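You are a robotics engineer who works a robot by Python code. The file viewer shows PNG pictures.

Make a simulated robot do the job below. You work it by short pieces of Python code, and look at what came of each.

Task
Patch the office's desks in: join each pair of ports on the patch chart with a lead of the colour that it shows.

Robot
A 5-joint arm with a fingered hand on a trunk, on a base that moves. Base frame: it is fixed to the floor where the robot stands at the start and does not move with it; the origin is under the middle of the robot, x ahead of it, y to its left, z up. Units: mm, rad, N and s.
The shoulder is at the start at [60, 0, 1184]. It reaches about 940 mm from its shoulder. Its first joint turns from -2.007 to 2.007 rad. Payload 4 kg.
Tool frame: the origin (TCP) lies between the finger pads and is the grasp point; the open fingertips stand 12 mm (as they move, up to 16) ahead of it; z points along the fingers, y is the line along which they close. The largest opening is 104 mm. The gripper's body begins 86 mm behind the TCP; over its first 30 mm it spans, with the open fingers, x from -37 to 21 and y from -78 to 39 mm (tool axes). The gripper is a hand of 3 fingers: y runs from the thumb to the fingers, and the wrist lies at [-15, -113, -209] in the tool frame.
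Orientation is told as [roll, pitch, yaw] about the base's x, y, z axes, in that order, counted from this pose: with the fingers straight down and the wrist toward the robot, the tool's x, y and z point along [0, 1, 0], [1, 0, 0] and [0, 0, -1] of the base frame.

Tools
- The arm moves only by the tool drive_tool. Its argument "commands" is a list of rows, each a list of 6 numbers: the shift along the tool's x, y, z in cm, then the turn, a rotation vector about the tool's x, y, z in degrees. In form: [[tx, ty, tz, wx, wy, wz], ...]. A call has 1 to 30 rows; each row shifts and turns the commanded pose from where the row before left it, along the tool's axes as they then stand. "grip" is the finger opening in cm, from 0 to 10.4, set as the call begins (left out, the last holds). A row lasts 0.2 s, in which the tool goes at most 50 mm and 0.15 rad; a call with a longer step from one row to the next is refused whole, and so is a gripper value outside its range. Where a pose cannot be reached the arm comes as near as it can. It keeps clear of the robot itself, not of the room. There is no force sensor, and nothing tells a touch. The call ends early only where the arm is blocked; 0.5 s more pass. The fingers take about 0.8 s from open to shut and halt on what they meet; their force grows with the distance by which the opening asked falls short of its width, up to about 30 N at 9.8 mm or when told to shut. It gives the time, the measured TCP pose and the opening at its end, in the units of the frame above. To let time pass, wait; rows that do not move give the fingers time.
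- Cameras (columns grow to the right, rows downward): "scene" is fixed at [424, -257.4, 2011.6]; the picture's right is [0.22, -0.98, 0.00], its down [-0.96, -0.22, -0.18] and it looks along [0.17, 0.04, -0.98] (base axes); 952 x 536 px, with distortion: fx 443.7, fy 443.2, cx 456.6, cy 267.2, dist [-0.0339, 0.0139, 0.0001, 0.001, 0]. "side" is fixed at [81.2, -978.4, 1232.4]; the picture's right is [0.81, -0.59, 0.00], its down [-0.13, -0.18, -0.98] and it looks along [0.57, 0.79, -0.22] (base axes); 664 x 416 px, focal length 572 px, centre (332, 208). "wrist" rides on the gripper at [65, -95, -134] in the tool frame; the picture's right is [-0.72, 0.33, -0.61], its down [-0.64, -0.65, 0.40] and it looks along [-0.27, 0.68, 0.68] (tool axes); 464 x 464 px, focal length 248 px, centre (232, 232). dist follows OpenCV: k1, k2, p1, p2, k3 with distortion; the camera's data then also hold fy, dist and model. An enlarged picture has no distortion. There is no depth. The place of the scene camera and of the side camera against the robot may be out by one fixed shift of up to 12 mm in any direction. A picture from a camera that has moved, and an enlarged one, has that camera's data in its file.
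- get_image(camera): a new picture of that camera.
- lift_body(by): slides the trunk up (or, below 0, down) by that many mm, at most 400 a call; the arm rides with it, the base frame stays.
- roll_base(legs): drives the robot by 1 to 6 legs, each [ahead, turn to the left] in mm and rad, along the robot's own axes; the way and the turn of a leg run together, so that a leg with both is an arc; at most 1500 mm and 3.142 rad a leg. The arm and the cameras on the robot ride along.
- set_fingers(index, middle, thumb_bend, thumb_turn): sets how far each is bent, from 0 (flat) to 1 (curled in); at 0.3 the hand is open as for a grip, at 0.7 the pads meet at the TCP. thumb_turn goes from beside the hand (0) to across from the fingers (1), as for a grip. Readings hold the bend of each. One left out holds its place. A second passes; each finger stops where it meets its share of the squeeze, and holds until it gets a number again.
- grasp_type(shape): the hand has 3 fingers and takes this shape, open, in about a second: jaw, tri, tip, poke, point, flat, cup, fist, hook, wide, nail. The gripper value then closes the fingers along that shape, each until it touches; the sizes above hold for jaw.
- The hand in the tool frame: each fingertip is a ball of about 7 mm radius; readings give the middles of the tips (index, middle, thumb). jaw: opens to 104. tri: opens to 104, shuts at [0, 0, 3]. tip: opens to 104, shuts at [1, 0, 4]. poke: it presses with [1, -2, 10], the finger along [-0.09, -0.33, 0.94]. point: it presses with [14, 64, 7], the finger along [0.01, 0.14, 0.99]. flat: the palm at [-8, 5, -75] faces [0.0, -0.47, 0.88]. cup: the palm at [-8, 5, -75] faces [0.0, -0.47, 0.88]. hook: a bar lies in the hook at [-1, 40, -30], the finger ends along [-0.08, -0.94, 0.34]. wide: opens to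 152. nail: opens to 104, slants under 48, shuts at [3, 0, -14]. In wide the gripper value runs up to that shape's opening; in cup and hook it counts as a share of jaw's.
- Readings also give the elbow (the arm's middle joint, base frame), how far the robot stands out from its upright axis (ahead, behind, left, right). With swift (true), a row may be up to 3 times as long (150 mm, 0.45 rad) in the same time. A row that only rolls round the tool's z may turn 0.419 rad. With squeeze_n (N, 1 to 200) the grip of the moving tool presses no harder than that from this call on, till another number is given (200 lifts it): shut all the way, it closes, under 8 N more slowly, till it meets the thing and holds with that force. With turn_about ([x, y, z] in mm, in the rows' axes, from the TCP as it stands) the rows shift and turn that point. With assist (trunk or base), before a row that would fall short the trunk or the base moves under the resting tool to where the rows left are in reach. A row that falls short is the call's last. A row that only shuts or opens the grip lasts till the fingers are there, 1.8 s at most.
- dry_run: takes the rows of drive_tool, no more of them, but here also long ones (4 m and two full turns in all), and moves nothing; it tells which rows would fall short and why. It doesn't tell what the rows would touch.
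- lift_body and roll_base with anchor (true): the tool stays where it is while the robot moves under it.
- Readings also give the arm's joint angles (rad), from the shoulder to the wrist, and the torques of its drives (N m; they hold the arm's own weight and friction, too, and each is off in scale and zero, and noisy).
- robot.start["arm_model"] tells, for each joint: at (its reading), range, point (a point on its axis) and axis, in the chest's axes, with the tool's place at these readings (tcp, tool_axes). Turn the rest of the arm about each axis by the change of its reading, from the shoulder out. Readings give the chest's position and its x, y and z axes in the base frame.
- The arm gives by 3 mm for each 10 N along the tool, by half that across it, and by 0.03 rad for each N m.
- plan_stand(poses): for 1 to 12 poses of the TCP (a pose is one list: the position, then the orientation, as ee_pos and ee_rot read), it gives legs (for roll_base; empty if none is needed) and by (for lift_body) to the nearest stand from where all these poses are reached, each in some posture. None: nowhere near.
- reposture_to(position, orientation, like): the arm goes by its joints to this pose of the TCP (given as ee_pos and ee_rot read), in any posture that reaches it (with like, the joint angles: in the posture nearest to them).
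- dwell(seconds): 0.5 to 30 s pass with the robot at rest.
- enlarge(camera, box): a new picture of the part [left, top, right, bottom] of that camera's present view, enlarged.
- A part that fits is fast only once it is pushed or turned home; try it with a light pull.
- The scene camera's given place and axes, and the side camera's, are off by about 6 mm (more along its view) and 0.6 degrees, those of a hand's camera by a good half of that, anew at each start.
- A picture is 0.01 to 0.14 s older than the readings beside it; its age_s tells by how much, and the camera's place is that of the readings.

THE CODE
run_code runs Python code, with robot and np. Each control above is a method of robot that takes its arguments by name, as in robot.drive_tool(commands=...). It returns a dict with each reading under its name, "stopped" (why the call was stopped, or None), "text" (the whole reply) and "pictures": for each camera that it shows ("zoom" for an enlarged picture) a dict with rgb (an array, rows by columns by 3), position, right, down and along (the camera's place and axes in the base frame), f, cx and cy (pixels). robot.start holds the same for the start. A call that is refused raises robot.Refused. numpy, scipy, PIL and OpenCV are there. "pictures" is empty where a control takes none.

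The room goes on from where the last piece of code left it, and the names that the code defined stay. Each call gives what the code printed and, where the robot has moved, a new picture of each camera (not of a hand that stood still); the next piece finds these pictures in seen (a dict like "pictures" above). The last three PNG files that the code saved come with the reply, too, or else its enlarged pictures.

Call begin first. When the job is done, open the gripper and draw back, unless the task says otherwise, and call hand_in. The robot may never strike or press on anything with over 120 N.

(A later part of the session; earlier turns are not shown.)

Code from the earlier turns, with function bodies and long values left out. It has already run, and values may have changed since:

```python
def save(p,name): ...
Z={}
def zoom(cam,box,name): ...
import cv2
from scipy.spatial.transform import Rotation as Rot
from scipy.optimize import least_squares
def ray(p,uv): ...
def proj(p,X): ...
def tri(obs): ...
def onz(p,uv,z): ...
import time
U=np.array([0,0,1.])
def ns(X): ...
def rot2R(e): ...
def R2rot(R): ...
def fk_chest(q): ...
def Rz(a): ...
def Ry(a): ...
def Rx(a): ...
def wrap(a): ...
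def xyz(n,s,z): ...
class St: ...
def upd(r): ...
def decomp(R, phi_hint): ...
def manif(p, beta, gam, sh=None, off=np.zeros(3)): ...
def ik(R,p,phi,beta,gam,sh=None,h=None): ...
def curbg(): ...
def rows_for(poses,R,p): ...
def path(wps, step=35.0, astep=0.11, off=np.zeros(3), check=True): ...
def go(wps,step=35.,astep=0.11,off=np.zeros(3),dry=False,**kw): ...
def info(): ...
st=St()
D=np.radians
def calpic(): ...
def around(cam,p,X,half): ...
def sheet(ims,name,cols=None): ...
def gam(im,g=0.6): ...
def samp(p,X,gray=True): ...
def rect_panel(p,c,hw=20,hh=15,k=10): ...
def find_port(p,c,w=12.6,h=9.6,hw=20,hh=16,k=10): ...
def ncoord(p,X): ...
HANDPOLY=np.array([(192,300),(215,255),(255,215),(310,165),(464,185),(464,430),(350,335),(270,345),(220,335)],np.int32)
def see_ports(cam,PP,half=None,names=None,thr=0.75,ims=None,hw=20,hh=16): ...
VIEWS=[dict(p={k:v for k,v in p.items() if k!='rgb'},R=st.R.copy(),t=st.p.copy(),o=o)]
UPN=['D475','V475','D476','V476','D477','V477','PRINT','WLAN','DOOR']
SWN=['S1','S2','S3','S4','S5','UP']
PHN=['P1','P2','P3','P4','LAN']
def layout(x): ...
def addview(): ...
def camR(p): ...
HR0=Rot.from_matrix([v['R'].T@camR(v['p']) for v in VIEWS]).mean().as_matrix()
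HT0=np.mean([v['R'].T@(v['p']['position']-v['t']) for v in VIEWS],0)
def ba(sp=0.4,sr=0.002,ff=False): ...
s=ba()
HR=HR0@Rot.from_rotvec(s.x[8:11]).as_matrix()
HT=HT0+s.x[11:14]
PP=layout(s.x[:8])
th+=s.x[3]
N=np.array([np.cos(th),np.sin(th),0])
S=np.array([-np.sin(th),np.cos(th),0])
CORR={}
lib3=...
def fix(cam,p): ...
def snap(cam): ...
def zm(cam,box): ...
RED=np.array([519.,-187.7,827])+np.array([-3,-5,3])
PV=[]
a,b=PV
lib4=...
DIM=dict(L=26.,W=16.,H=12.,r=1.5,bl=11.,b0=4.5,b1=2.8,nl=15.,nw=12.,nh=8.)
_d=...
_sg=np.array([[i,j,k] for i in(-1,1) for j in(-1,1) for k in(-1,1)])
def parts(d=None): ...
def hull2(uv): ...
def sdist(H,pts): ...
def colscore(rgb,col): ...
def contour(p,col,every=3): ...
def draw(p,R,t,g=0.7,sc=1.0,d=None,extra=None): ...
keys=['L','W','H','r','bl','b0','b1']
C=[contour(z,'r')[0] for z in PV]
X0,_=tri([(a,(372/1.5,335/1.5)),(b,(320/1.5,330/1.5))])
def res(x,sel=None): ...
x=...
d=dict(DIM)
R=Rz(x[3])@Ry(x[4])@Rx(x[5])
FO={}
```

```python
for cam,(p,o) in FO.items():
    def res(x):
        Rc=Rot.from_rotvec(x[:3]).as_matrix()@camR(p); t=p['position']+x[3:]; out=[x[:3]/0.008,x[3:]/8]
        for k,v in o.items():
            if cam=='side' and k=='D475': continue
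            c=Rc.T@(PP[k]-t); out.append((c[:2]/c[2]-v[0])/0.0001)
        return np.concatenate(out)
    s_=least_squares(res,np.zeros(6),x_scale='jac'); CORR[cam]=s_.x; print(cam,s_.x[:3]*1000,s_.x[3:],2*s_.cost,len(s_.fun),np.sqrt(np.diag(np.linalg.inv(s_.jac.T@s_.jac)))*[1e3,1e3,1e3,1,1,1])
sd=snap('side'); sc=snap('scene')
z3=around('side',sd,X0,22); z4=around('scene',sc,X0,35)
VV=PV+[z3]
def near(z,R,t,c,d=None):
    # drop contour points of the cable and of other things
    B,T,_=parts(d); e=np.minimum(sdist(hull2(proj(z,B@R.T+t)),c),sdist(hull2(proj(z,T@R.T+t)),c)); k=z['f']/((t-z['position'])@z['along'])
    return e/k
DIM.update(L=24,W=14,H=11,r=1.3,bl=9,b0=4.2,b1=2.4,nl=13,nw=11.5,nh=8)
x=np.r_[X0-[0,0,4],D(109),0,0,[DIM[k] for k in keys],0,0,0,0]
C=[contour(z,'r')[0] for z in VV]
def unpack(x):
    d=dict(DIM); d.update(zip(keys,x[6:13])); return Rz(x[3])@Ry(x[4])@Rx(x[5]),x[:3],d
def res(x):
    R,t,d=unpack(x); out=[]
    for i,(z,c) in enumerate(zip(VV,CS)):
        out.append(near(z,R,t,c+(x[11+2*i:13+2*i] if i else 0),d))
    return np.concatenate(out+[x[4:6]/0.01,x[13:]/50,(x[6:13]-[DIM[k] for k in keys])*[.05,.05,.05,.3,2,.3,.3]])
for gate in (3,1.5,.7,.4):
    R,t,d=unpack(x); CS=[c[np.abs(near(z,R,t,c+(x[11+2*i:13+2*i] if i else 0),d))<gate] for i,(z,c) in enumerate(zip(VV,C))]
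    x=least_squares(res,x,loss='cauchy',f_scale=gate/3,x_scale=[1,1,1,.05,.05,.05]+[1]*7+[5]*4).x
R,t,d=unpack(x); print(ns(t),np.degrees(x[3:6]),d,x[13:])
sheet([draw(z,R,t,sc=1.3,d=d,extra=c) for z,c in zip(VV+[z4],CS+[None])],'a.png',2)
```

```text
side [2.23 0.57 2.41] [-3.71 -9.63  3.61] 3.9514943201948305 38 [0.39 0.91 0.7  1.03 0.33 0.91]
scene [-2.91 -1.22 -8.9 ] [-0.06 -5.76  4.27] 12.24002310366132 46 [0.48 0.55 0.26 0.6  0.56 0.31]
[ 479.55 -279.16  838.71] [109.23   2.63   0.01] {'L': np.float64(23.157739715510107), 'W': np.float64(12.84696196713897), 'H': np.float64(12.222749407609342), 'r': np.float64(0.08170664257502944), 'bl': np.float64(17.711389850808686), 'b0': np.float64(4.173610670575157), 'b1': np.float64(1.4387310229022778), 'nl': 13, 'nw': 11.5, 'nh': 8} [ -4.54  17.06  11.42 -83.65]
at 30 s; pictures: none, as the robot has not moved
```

View /workdir/runs/start0/a.png

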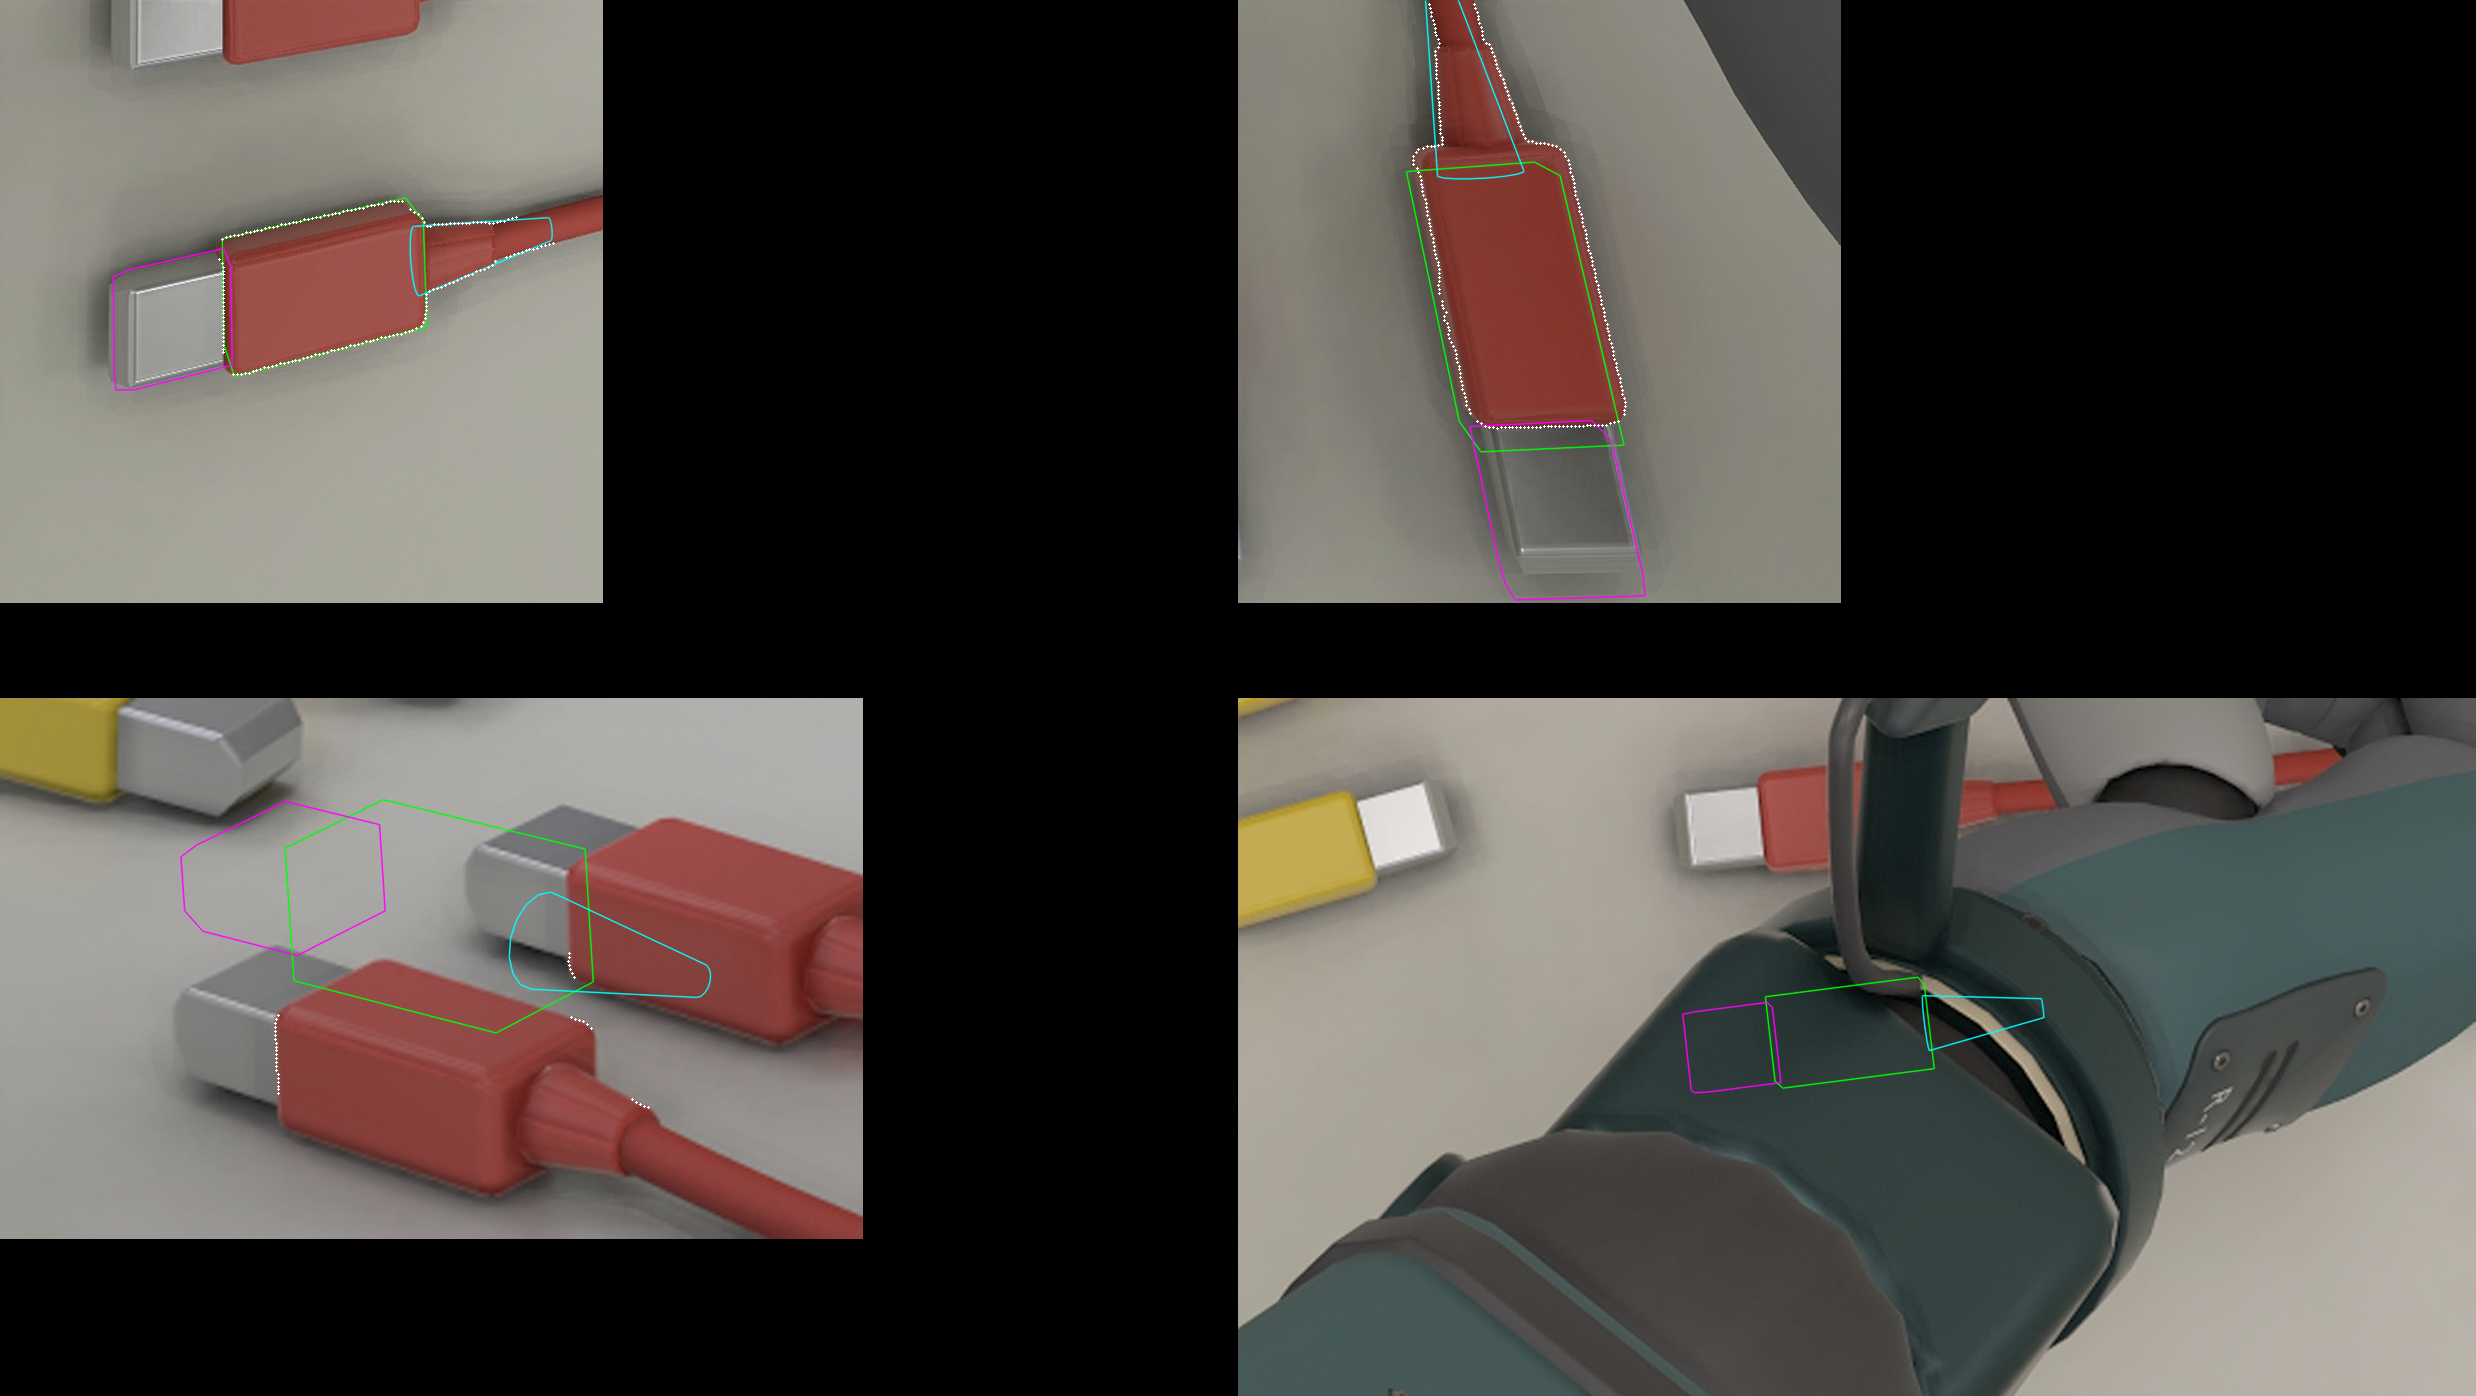

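```python
def near(z,R,t,c,d=None):
    d=d or DIM; B,T,No=parts(d); e=np.minimum(sdist(hull2(proj(z,B@R.T+t)),c),sdist(hull2(proj(z,T@R.T+t)),c)); k=z['f']/((t-z['position'])@z['along'])
    if (z['position']-t)@R[:,0]>d['L']/2: e=np.maximum(e,-sdist(hull2(proj(z,No@R.T+t)),c))
    return e/k
print(ns(tri([(a,(156/1.5,337/1.5)),(z3,(272/1.3,(949-698)/1.3))])[0]), proj(z3,xyz(479.6,-256.5,834))*1.3)
DIM.update(L=24,W=14,H=12,r=1.3,bl=9,b0=4.2,b1=2.4,nl=13,nw=11.5,nh=8.5)
x=np.r_[xyz(477.9,-280,829),D(109),0,0,[DIM[k] for k in keys],0,0,0,0]
def res(x):
    R,t,d=unpack(x); out=[]
    for i,(z,c) in enumerate(zip(VV,CS)):
        out.append(near(z,R,t,c+(x[11+2*i:13+2*i] if i else 0),d))
    return np.concatenate(out+[x[4:6]/0.01,x[13:]/[5,5,20,20],(x[6:13]-[DIM[k] for k in keys])*[.2,.2,.2,.5,10,.5,.5]])
for gate in (4,2,1,.6,.4):
    R,t,d=unpack(x); CS=[c[np.abs(near(z,R,t,c+(x[11+2*i:13+2*i] if i else 0),d))<gate] for i,(z,c) in enumerate(zip(VV,C))]
    x=least_squares(res,x,loss='cauchy',f_scale=gate/3,x_scale=[1,1,1,.05,.05,.05]+[1]*7+[5]*4).x
R,t,d=unpack(x); print(ns(t),np.degrees(x[3:6]),d,x[13:])
sheet([draw(z,R,t,sc=1,d=d,extra=c)[:,:520] for z,c in zip(VV,CS)],'a.png',3)
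```

```text
[ 477.92 -257.78  829.51] [275.81 193.48]
[ 476.22 -281.55  826.36] [108.56   0.24   0.03] {'L': np.float64(25.740753485463667), 'W': np.float64(14.526471058086834), 'H': np.float64(11.769724040996934), 'r': np.float64(1.6778878164936448), 'bl': np.float64(14.70037402014656), 'b0': np.float64(4.357265835238093), 'b1': np.float64(2.102904983805211), 'nl': 13, 'nw': 11.5, 'nh': 8.5} [  4.35 -11.49  -4.47  -7.04]
at 30 s; pictures: a.png
```

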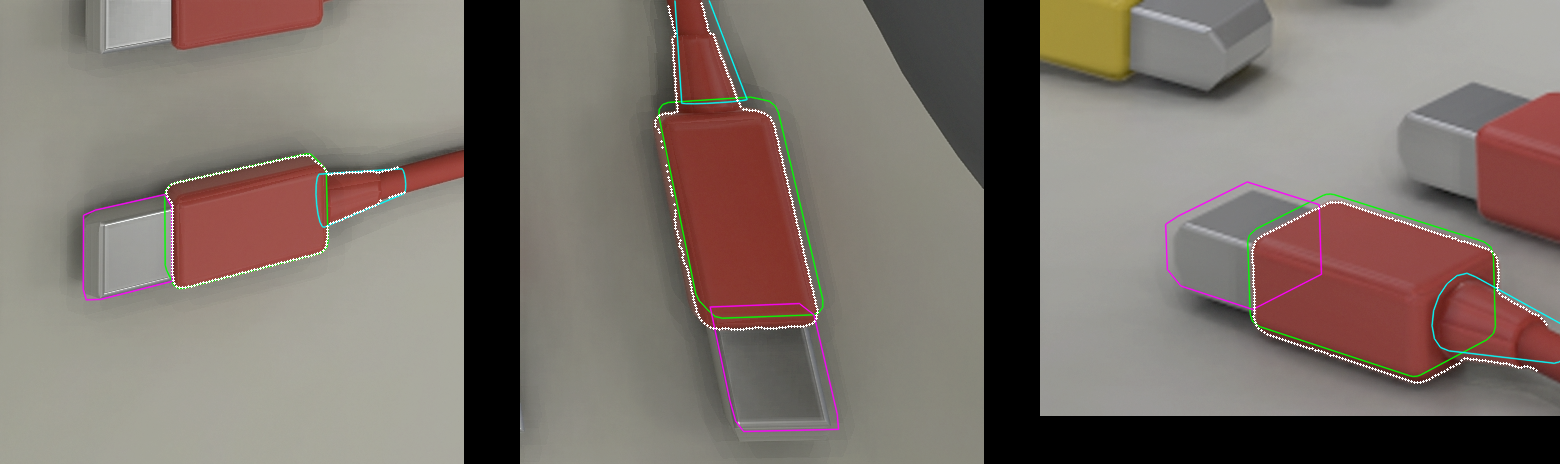

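```python
lib5=r'''
def near(z,R,t,c,d=None):
    d=d or DIM; B,T,No=parts(d); e=np.minimum(sdist(hull2(proj(z,B@R.T+t)),c),sdist(hull2(proj(z,T@R.T+t)),c)); k=z['f']/((t-z['position'])@z['along'])
    if (z['position']-t)@R[:,0]>d['L']/2: e=np.maximum(e,-sdist(hull2(proj(z,No@R.T+t)),c))
    return e/k
def topview(p,c,hn,hs,k=4):
    a=(np.arange(int(2*hs*k))+.5)/k-hs; b=(np.arange(int(2*hn*k))+.5)/k-hn
    return samp(p,c-a[None,:,None]*S-b[:,None,None]*N)
def tmpl(yaw,k,W):
    # yaw from N toward S
    h=26; a=(np.arange(2*h*k)+.5)/k-h; s_=-a[None,:]; n_=-a[:,None]
    x=n_*np.cos(yaw)+s_*np.sin(yaw); y=-n_*np.sin(yaw)+s_*np.cos(yaw); L=DIM['L']/2
    body=(abs(x)<L)&(abs(y)<W/2); boot=(x<=-L)&(x>-L-10)&(abs(y)<3.2)
    ring=(x<L+10)&(x>-L-10)&(abs(y)<W/2+3)&~body&~((x<0)&(abs(y)<4.5))
    T=body*1.+boot*1.5-ring*0.7; return (T/(body.sum()+1.5*boot.sum())).astype(np.float32)
def detect(p,c,col,hn,hs,k=2,thr=0.6,nmax=20,yaws=None):
    im=topview(p,c,hn+26,hs+26,k); m=np.clip((colscore(im,col)-0.7)/0.6,0,1).astype(np.float32)
    ys=np.radians(np.arange(0,360,5)) if yaws is None else yaws
    cc=np.array([cv2.matchTemplate(m,tmpl(y,k,DIM['W']+1),cv2.TM_CCORR) for y in ys]); best=cc.max(0); arg=cc.argmax(0); out=[]
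    while len(out)<nmax:
        i,j=np.unravel_index(best.argmax(),best.shape)
        if best[i,j]<thr: break
        out.append((c-(i/k-hn)*N-(j/k-hs)*S,wrap(ys[arg[i,j]]),float(best[i,j]))); cv2.circle(best,(int(j),int(i)),int(10*k),-1.,-1)
    return out
def plugR(yaw,pitch=0,roll=0): return Rz(th+yaw)@Ry(pitch)@Rx(roll)
def fitplug(views,col,R,t,prior=None,gates=(3,1.5,.8,.5),C=None):
    C=C or [contour(z,col)[0] for z in views]; x=np.zeros(6)
    def pose(x): return R@Rot.from_rotvec(x[:3]).as_matrix(),t+x[3:]
    for g in gates:
        Rr,tt=pose(x); CS=[c[np.abs(near(z,Rr,tt,c))<g] if len(c) else c for z,c in zip(views,C)]
        def res(x):
            Rr,tt=pose(x); out=[]
            for z,c in zip(views,CS):
                if len(c):
                    e=near(z,Rr,tt,c); s0=g/3; k=z['f']/((tt-z['position'])@z['along'])
                    out.append(np.sign(e)*np.sqrt(np.log1p((e/s0)**2))*s0/0.15*np.sqrt(min(1,3/k/1.5)))
            out.append(prior(Rr,tt) if prior else x*[1,1,1,.03,.03,.03]); return np.concatenate(out)
        s=least_squares(res,x,x_scale=[.03]*3+[1]*3,max_nfev=25); x=s.x
    Rr,tt=pose(x); cov=np.linalg.pinv(s.jac.T@s.jac)
    return Rr,tt,CS,cov
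def ypr(R):
    return np.degrees(Rot.from_matrix(Rz(-th)@R).as_euler('ZYX'))
'''
exec(lib5); DIM.update(L=25,W=14,H=12,r=1.5,bl=9,b0=4.3,b1=2.7); TZ=821.
init={'B1a':(274,237,272,245),'B1b':(287,238,286,247),'B2a':(440,230,447,231),'B2b':(438,244,446,245),'B3a':(376,249,379,243),'B3b':(379,253,381,247),'B4a':(296,272,290,267),'B4b':(283,291,276,287),'Y1a':(402,285,410,283),'Y1b':(405,296,413,294),'Y2a':(535,257,543,257),'Y2b':(536,271,544,270),'Ra':(436,293,428,294),'Rb':(437,307,430,308),'Y3a':(531,159,535,152),'Y3b':(544,164,548,158),'Y4a':(543,197,541,189),'Y4b':(558,193,555,186),'B5a':(539,221,532,219),'B5b':(536,246,528,245)}
PL={}
for k,v in init.items():
    A=onz(sc,v[:2],TZ+6); B=onz(sc,v[2:],TZ+6); PL[k]=(A,np.arctan2((B-A)@S,(B-A)@N))
WV=[]
def wview():
    p=snap('wrist'); zs={}
    for k,(X,y) in PL.items():
        dist=(X-p['position'])@p['along']
        if not 60<dist<330: continue
        u,v=proj(p,X); hf=max(28*p['f']/dist*np.linalg.norm(X-p['position'])/dist,20)
        if not(25<u<440 and 25<v<440) or cv2.pointPolygonTest(HANDPOLY,(float(u),float(v)),True)>-20: continue
        zs[k]=around('wrist',p,X,hf)
    WV.append(dict(p=p,zs=zs)); print(list(zs)); return p
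wview()
for wp in [(xyz(600,-480,910),D(145),D(20)),(xyz(620,-520,900),D(135),D(-70)),(xyz(600,-160,900),D(150),D(-60)),(xyz(560,-40,900),D(155),D(40))]:
    go([wp]); wview()
go([(xyz(450,-40,1100),D(143),0),(xyz(250,350,1200),D(143),0)]); info()
sd=snap('side'); sc=snap('scene')
FV={k:(around('scene',sc,X,30),around('side',sd,X,28)) for k,(X,y) in PL.items()}
```

```text
['B2a', 'B2b', 'Y2a', 'Y2b', 'Ra', 'Rb']
['Y3a', 'Y4a', 'B5a']
['Y2a', 'Y2b', 'B5b']
['B3a', 'B3b', 'Y1a', 'Y1b', 'Ra']
[]
Traceback (most recent call last):
  File "code17", line 62, in <module>
    go([(xyz(450,-40,1100),D(143),0),(xyz(250,350,1200),D(143),0)]); info()
    ~~^^^^^^^^^^^^^^^^^^^^^^^^^^^^^^^^^^^^^^^^^^^^^^^^^^^^^^^^^^^^^
RuntimeError: out of reach at [ 403.85   50.   1123.08] q=[-0.31 -0.31  0.    2.54  0.    0.27  0.  ] D=278
at 43 s; pictures: scene, wrist, side, 179_zoom.png, 180_zoom.png, 181_zoom.png
```

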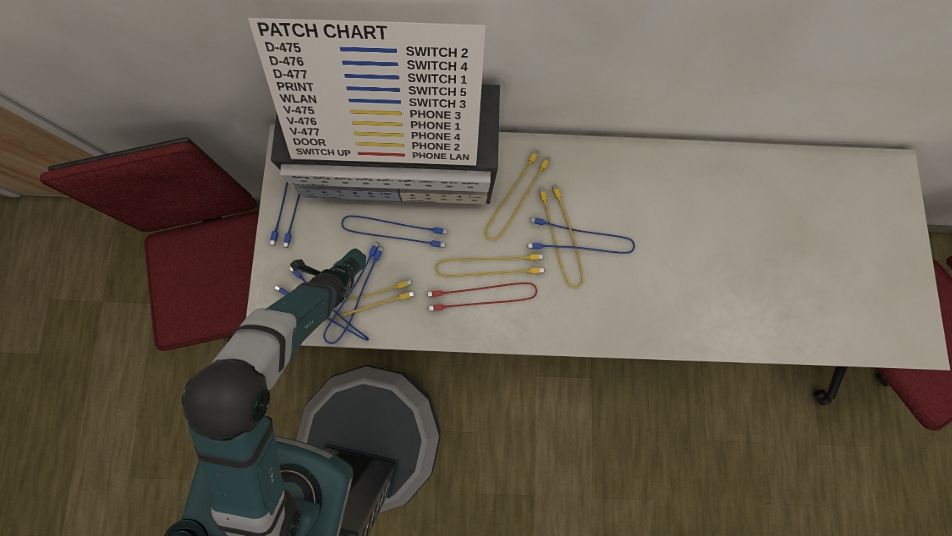

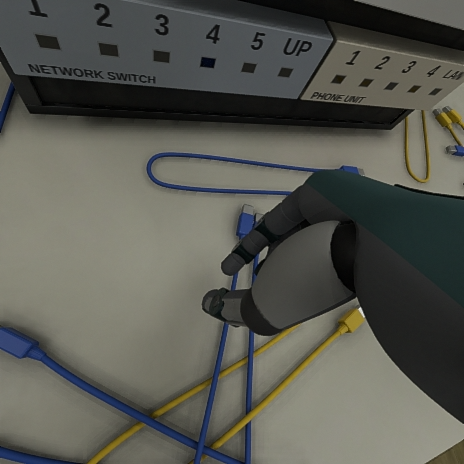

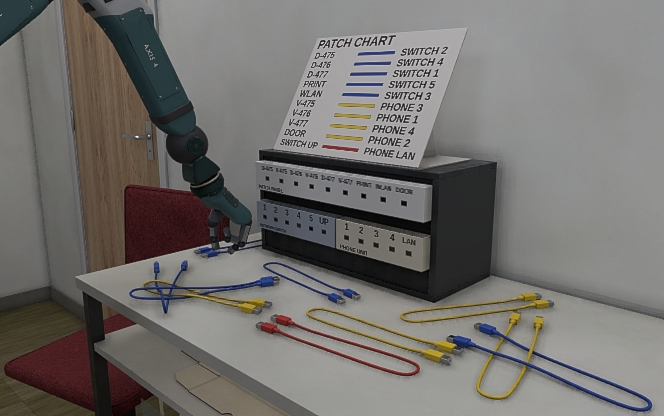

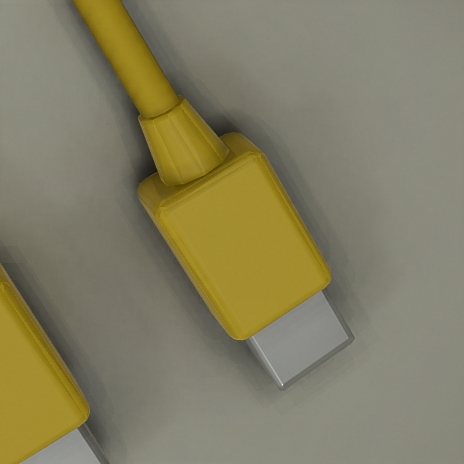

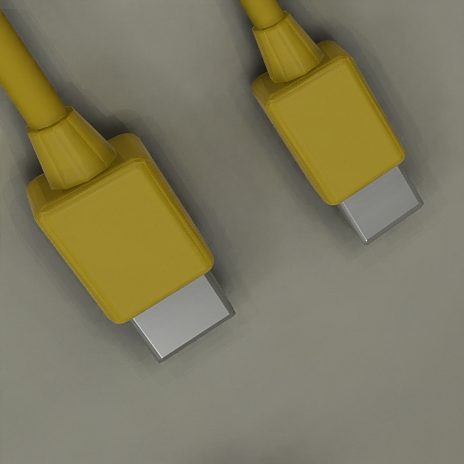

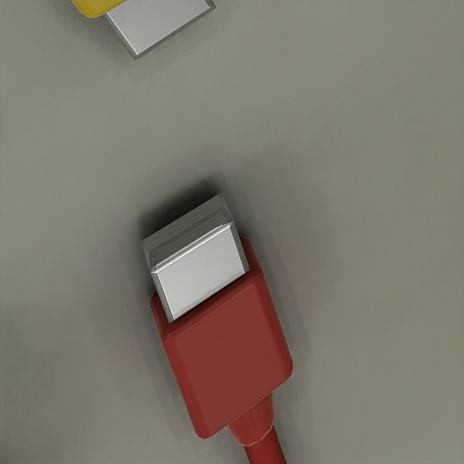

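```python
go([(xyz(520,-40,1100),D(130),0),(xyz(330,450,1200),D(130),0)]); info()
sd=snap('side'); sc=snap('scene')
FV={k:(around('scene',sc,X,30),around('side',sd,X,28)) for k,(X,y) in PL.items()}
ims=[]; PF={}
for k,(X,y) in PL.items():
    col=k[0].lower(); dt=detect(FV[k][0],X*[1,1,0]+U*(TZ+7),col,7,7,nmax=1,thr=0.2,yaws=y+D(np.arange(-25,26,5)))[0]
    t0=dt[0]-U
    R,t,CS,cov=fitplug([FV[k][0]],col,plugR(dt[1]),t0,prior=lambda R,t:np.r_[R[2,:2]/0.005,(t[2]-TZ-6)/0.1])
    PF[k]=(R,t); print(k,ns(t),ypr(R),round(dt[2],2))
    ims.append(cv2.resize(draw(FV[k][1],R,t),None,fx=.4,fy=.4,interpolation=cv2.INTER_AREA))
sheet(ims,'a.png',5)
```

```text
t 48.0 tcp(nsz) [ 332.81  450.1  1199.4 ] phi,beta,gam [ 67.73 130.05   0.07] base [   0.67    2.12 1183.7 ] h -0.1 open 16.3 q [-1.18  0.04  2.05  0.18  0.  ]
B1a [654.95 181.38 827.01] [172.63   0.24   0.3 ] 0.86
B1b [650.18 143.74 827.01] [172.66   0.24   0.35] 0.87
B2a [ 688.96 -273.49  827.01] [-97.3    0.12  -0.37] 0.95
B2b [ 651.39 -268.61  827.01] [-97.05   0.11  -0.26] 0.95
B3a [625.73 -96.61 827.01] [-22.59   0.03  -0.1 ] 0.84
B3b [ 613.38 -109.83  827.01] [-21.24   0.11  -0.14] 0.85
B4a [554.07 106.64 827.  ] [50.23  0.01 -0.02] 0.82
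B4b [500.69 138.96 827.  ] [65.51 -0.    0.09] 0.81
Y1a [ 534.52 -183.48  827.01] [-69.09   0.1   -0.34] 0.95
Y1b [ 503.93 -191.42  827.01] [-71.88   0.08  -0.37] 0.95
Y2a [ 624.85 -537.83  827.01] [-85.77   0.02  -0.45] 0.94
Y2b [ 587.12 -541.01  827.01] [-85.64   0.03  -0.49] 0.95
Ra [ 514.06 -276.07  827.01] [98.64  0.05  0.51] 0.96
Rb [ 476.46 -281.68  827.01] [98.66  0.04  0.57] 0.96
Y3a [ 915.32 -533.3   827.01] [-30.75  -0.04  -0.34] 0.93
Y3b [ 896.13 -566.12  827.01] [-31.02  -0.06  -0.29] 0.94
Y4a [ 800.96 -562.81  827.01] [15.37 -0.    0.42] 0.91
Y4b [ 811.5  -601.48  827.01] [21.73  0.03  0.31] 0.88
B5a [ 726.79 -551.15  827.01] [79.14  0.15  0.39] 0.91
B5b [ 656.8 -545.1  827. ] [91.45  0.19 -0.09] 0.96
at 48 s; pictures: scene, wrist, side, a.png
```

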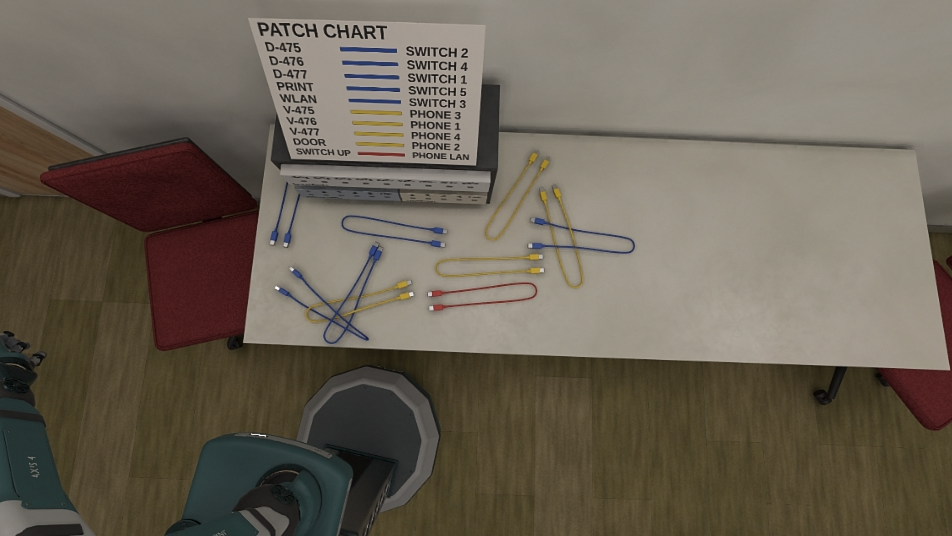

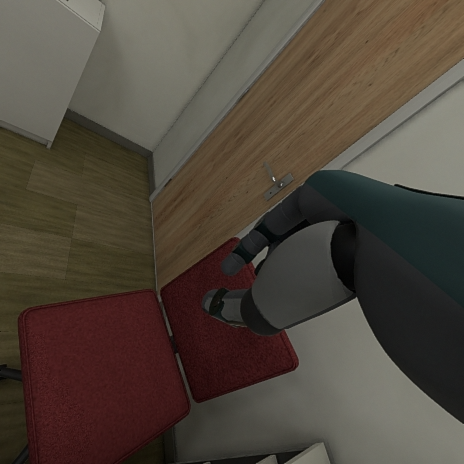

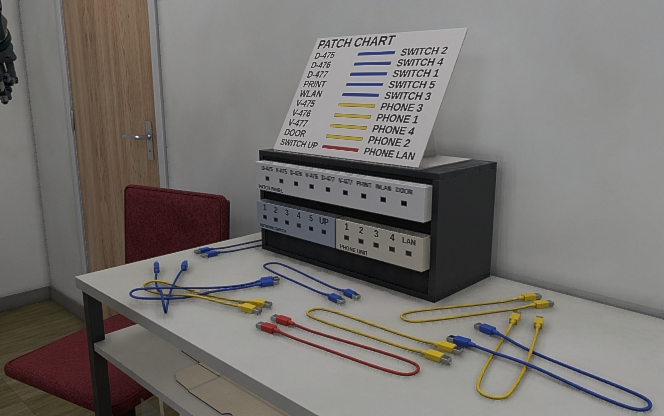

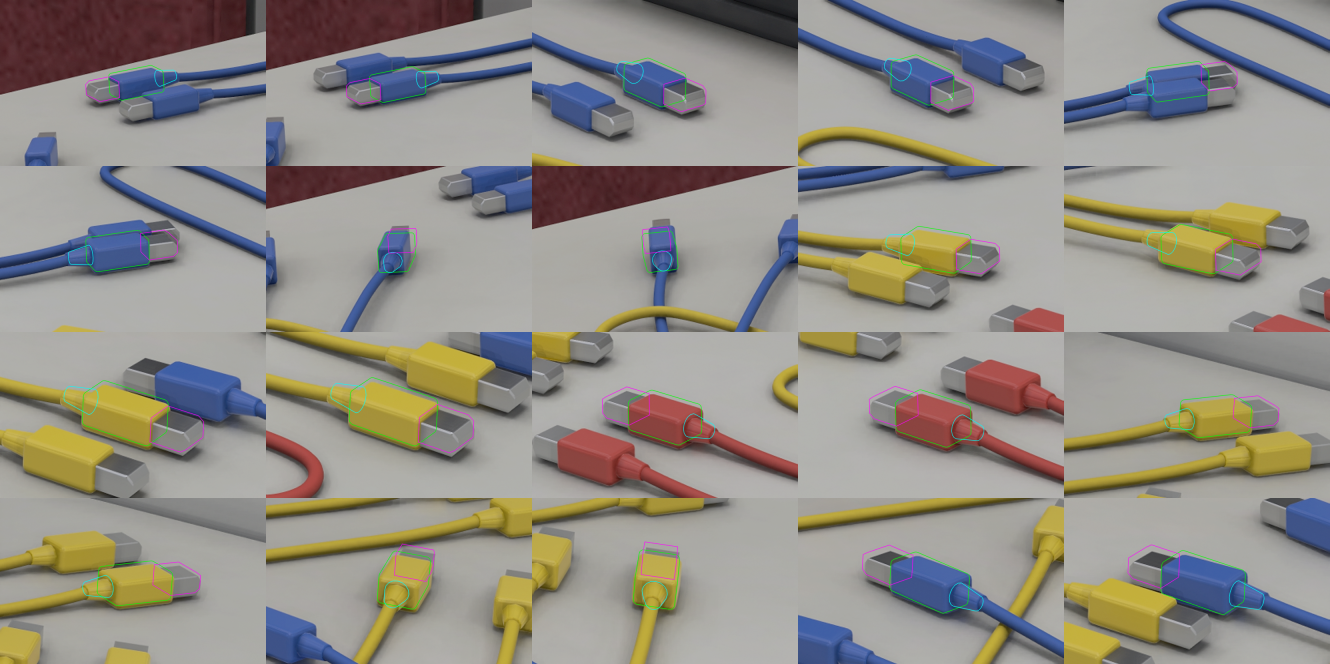

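```python
good=['B1a','B2a','B2b','Y1a','Y1b','Y2a','Y2b','Ra','Rb','Y3a','Y3b','Y4a','Y4b','B5a','B5b']
tv=[]
for v in VIEWS:
    Ra=camR(v['p'])@HR0.T; ta=v['p']['position']-Ra@HT0
    tv.append((Rot.from_matrix([Ra,v['R']]).mean().as_matrix(),0.35*ta+0.65*v['t']))
nv=len(tv); obs=[]
for w in WV[:4]:
    tv.append((w['p']['toolR'],w['p']['toolp']))
    for k,z in w['zs'].items():
        if k in good: obs.append((k,len(tv)-1,z))
tv.append((PV[0]['toolR'],PV[0]['toolp'])); obs.append(('Rb',len(tv)-1,PV[0]))
for k in good: obs+= [(k,'scene',FV[k][0]),(k,'side',FV[k][1])]
CO=[contour(z,k[0].lower(),every=5)[0] for k,_,z in obs]
raw={c:robot.start['pictures'][c] for c in ('scene','side')}
N0=np.array([np.cos(D(10.2)),np.sin(D(10.2)),0]); S0=np.array([-N0[1],N0[0],0])
def lay2(x):
    Nn=np.array([np.cos(x[3]),np.sin(x[3]),0]); Ss=np.array([-Nn[1],Nn[0],0]); P={}
    for i,k in enumerate(UPN): P[k]=x[:3]+Ss*(4-i)*50.
    for i,k in enumerate(SWN): P[k]=x[:3]+Ss*(213.-40*i)-U*95
    for i,k in enumerate(PHN): P[k]=x[:3]+Ss*(-54.-40*i)-U*95
    return P
ntv=len(tv); kk=['L','W','H','r','b0','b1']
x0=np.r_[PP['D477'],th,Rot.from_matrix(HR0.T@HR).as_rotvec(),HT-HT0,CORR['scene'],CORR['side'],[DIM[k] for k in kk],TZ,np.zeros(6*ntv),np.concatenate([np.r_[PF[k][1][:2],D(ypr(PF[k][0])[0])+th] for k in good])]
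iv=29; ip=iv+6*ntv
def cams(x):
    hr=HR0@Rot.from_rotvec(x[4:7]).as_matrix(); ht=HT0+x[7:10]; c={}
    for i,(R,t) in enumerate(tv):
        d=x[iv+6*i:iv+6*i+6]; R=Rot.from_rotvec(d[:3]).as_matrix()@R; c[i]=(R@hr,t+d[3:]+R@ht)
    for n_,o in (('scene',10),('side',16)): c[n_]=(Rot.from_rotvec(x[o:o+3]).as_matrix()@camR(raw[n_]),raw[n_]['position']+x[o+3:o+6])
    return c
def withcam(z,c):
    z=dict(z); z['right'],z['down'],z['along']=c[0].T; z['position']=c[1]; return z
def sil(x,c,j,pts):
    k,cn,z=obs[j]; d=dict(DIM); d.update(zip(kk,x[22:28])); q=x[ip+3*good.index(k):][:3]
    return near(withcam(z,c[cn]),Rz(q[2]),np.r_[q[:2],x[28]+d['H']/2],pts,d)
def res(x):
    c=cams(x); P=lay2(x[:4]); out=[x[4:7]/.01,x[7:10]/4,x[10:13]/.01,x[13:16]/8,x[16:19]/.01,x[19:22]/8,(x[iv:ip].reshape(-1,6)/([.001]*3+[.45]*3)).ravel()]
    for i,v in enumerate(VIEWS):
        for k,o in v['o'].items():
            if i==0 and k=='P4': continue
            q=c[i][0].T@(P[k]-c[i][1]); out.append((q[:2]/q[2]-o[0])/0.0002)
    for cn,(p,o) in FO.items():
        for k,v in o.items():
            if cn=='side' and k=='D475': continue
            q=c[cn][0].T@(P[k]-c[cn][1]); out.append((q[:2]/q[2]-v[0])/0.00006)
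    for j in range(len(obs)):
        e=sil(x,c,j,CS[j]); s0=gate/3; out.append(np.sign(e)*np.sqrt(np.log1p((e/s0)**2))*s0/0.4)
    return np.concatenate(out)
x=x0.copy(); t0=time.time()
for gate in (2.5,1.2,0.6):
    c=cams(x); CS=[pts[np.abs(sil(x,c,j,pts))<gate] for j,pts in enumerate(CO)]
    s_=least_squares(res,x,x_scale='jac',max_nfev=6); x=s_.x
    print(time.time()-t0,2*s_.cost,len(s_.fun),ns(x[:3]),np.degrees(x[3]),'he',x[4:7]*1000,x[7:10],'dims',x[22:29])
print(x[10:22]*([1000]*3+[1]*3+[1000]*3+[1]*3)); print(x[iv:ip].reshape(-1,6)*([1000]*3+[1]*3)); print(np.sqrt(np.diag(np.linalg.inv(s_.jac.T@s_.jac)))[:29]); XB=x.copy()
```

```text
28.869825839996338 2861.2533634138385 5302 [ 750.73 -152.45 1009.82] 9.947547797162704 he [ 5.76  0.03 -8.94] [-1.4   1.88  4.28] dims [ 26.16  14.71  12.     2.15   4.1    3.11 819.91]
54.53746795654297 1218.2806027788563 5188 [ 750.68 -152.45 1009.81] 9.95018938555521 he [ 5.74  0.19 -8.99] [-1.36  1.82  4.25] dims [ 25.97  14.68  11.89   1.99   4.18   3.08 819.9 ]
81.66500687599182 453.68350330318975 4871 [ 750.66 -152.45 1009.81] 9.94956489616924 he [ 5.74  0.32 -9.04] [-1.34  1.77  4.21] dims [ 25.81  14.67  11.81   1.86   4.25   3.03 819.91]
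[-3.08 -0.4  -7.97  1.19 -5.23  4.96  2.26  0.68  3.21 -2.85 -9.69  4.02]
[[ 0.53 -0.71 -0.8  -0.3  -0.04  0.56]
 [-0.4   0.41  1.02 -0.22 -0.   -0.09]
 [ 0.32  0.36  0.63  0.4  -0.1   0.55]
 [-0.34  0.15 -0.34 -0.44  0.48  0.49]
 [-0.27 -0.02  0.52 -0.31  0.06 -0.32]
 [ 0.33  0.65 -0.75  0.62  0.28 -0.37]
 [-0.31 -0.26  0.33  0.06 -0.64 -0.16]
 [ 0.27 -0.3   0.22 -0.11  0.36  0.05]
 [ 0.13  0.1   0.01 -0.3  -0.17 -0.36]
 [-0.45 -0.29 -0.55  0.39 -0.27 -0.25]
 [ 0.08 -0.18  0.03  0.22  0.09 -0.13]]
[0.35 0.2  0.31 0.   0.   0.   0.   0.2  0.28 0.4  0.   0.   0.   0.45 0.35 0.34 0.   0.   0.   0.53 0.35 0.37 0.05 0.03 0.06 0.07 0.04 0.03 0.32]
at 48 s; pictures: none, as the robot has not moved
```

```python
x=XB; cB=cams(x); HR=HR0@Rot.from_rotvec(x[4:7]).as_matrix(); HT=HT0+x[7:10]; CORR['scene']=x[10:16].copy(); CORR['side']=x[16:22].copy()
PP=lay2(x[:4]); th=x[3]; N=np.array([np.cos(th),np.sin(th),0]); S=np.array([-N[1],N[0],0]); TZ=x[28]; DIM.update(zip(kk,x[22:28])); DIM['bl']=9.3; DIM['b1']=2.9
for i,k in enumerate(good):
    q=x[ip+3*i:][:3]; PF[k]=(Rz(q[2]),np.r_[q[:2],TZ+DIM['H']/2])
def planeview(z,R,t,ax1,ax2,o,r1,r2,k=20):
    a=np.arange(r1[0]*k,r1[1]*k)/k; b=np.arange(r2[1]*k,r2[0]*k,-1)/k
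    im=gam(samp(z,t+R@o+a[None,:,None]*(R@ax1)+b[:,None,None]*(R@ax2))).copy()
    for v in range(int(r1[0]),int(r1[1])+1): cv2.line(im,(int((v-r1[0])*k),0),(int((v-r1[0])*k),14 if v%5==0 else 6),(255,0,0),1)
    for v in range(int(r2[0]),int(r2[1])+1): cv2.line(im,(0,int((r2[1]-v)*k)),(14 if v%5==0 else 6,int((r2[1]-v)*k)),(255,0,0),1)
    return im
ims=[]; E=np.eye(3)
for k,cn,z in obs:
    z=withcam(z,cB[cn])
    if (k,cn) in [('Rb',10),('Ra',9),('B5b',8)]: ims.append(planeview(z,*PF[k],E[0],E[1],np.array([0,0,4.2]),(10,30),(-10,10)))
for k in ('Y2b','Y3b','Y2a'):
    z=withcam(FV[k][1],cB['side']); sy=np.sign((z['position']-PF[k][1])@PF[k][0][:,1]); ims.append(planeview(z,*PF[k],E[0],E[2],np.array([0,sy*6,0]),(10,30),(-10,10)))
sheet(ims,'a.png',3); print({k:ns(v).round(1).tolist() for k,v in PP.items()})
```

```text
{'D475': [750.5, 46.8, 1009.8], 'V475': [750.5, -3.2, 1009.8], 'D476': [750.5, -53.2, 1009.8], 'V476': [750.5, -103.2, 1009.8], 'D477': [750.5, -153.2, 1009.8], 'V477': [750.5, -203.2, 1009.8], 'PRINT': [750.5, -253.2, 1009.8], 'WLAN': [750.5, -303.2, 1009.8], 'DOOR': [750.5, -353.2, 1009.8], 'S1': [750.5, 59.8, 914.8], 'S2': [750.5, 19.8, 914.8], 'S3': [750.5, -20.2, 914.8], 'S4': [750.5, -60.2, 914.8], 'S5': [750.5, -100.2, 914.8], 'UP': [750.5, -140.2, 914.8], 'P1': [750.5, -207.2, 914.8], 'P2': [750.5, -247.2, 914.8], 'P3': [750.5, -287.2, 914.8], 'P4': [750.5, -327.2, 914.8], 'LAN': [750.5, -367.2, 914.8]}
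at 48 s; pictures: a.png
```

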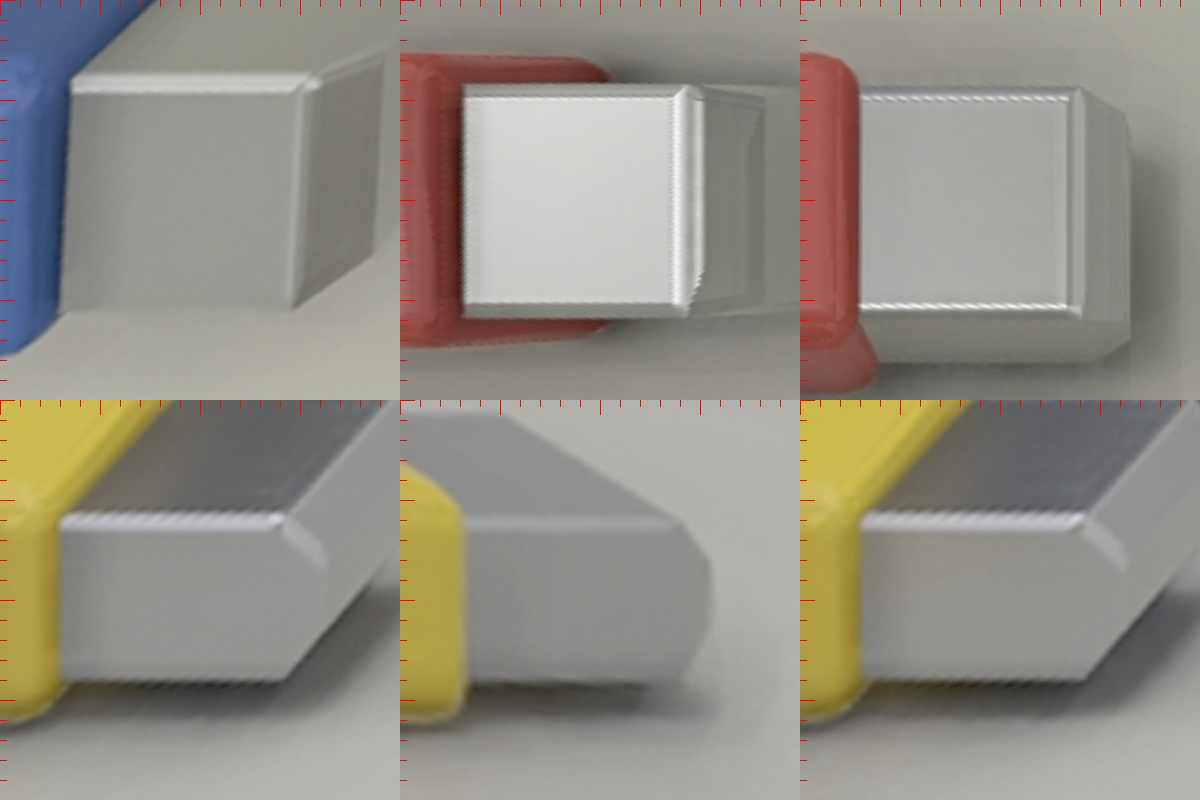

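```python
DIM.update(nl=13.1,nw=11.7,nh=8.,ch=1.8,cz=2.,cy=0.6)
za=fix('scene',Z['a']) if Z['a']['f']<1500 else None
zb=zm('scene',[150,340,540,536])
for z in (150,300,400): print(z,[onz(zb,uv,z)[:2].round().tolist() for uv in [(540,88),(622,103),(688,160),(712,248),(693,350),(640,420),(452,113),(385,185)]])
print('chest',[onz(zb,uv,1050)[:2].round().tolist() for uv in [(135,280),(250,255),(497,345)]])
go([(xyz(230,450,1130),D(185),D(0))]); info(); p1=snap('wrist')
go([(xyz(130,500,1130),D(185),D(-60))]); info(); p2=snap('wrist')
sheet([cv2.resize(gam(p),None,fx=1.5,fy=1.5) for p in (p1,p2)],'a.png')
```

```text
150 [[280.0, 69.0], [285.0, -74.0], [217.0, -205.0], [87.0, -276.0], [-76.0, -280.0], [-198.0, -219.0], [208.0, 206.0], [69.0, 286.0]]
300 [[292.0, 43.0], [296.0, -89.0], [234.0, -210.0], [114.0, -275.0], [-36.0, -279.0], [-148.0, -223.0], [225.0, 168.0], [98.0, 242.0]]
400 [[299.0, 25.0], [304.0, -99.0], [245.0, -213.0], [132.0, -274.0], [-9.0, -278.0], [-115.0, -225.0], [237.0, 143.0], [117.0, 212.0]]
chest [[120.0, 210.0], [160.0, 119.0], [135.0, -108.0]]
t 50.3 tcp(nsz) [ 228.45  452.13 1129.5 ] phi,beta,gam [ 77.76 185.17  -0.47] base [   0.68    2.12 1183.7 ] h -0.1 open 16.3 q [-1.36  0.53  1.42  1.28 -0.  ]
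t 53.4 tcp(nsz) [ 130.51  499.16 1130.  ] phi,beta,gam [ 93.86 184.75 -60.19] base [   0.68    2.12 1183.7 ] h -0.1 open 16.3 q [-1.65  0.58  1.33  1.31 -1.04]
at 53 s; pictures: scene, wrist, side, a.png
```

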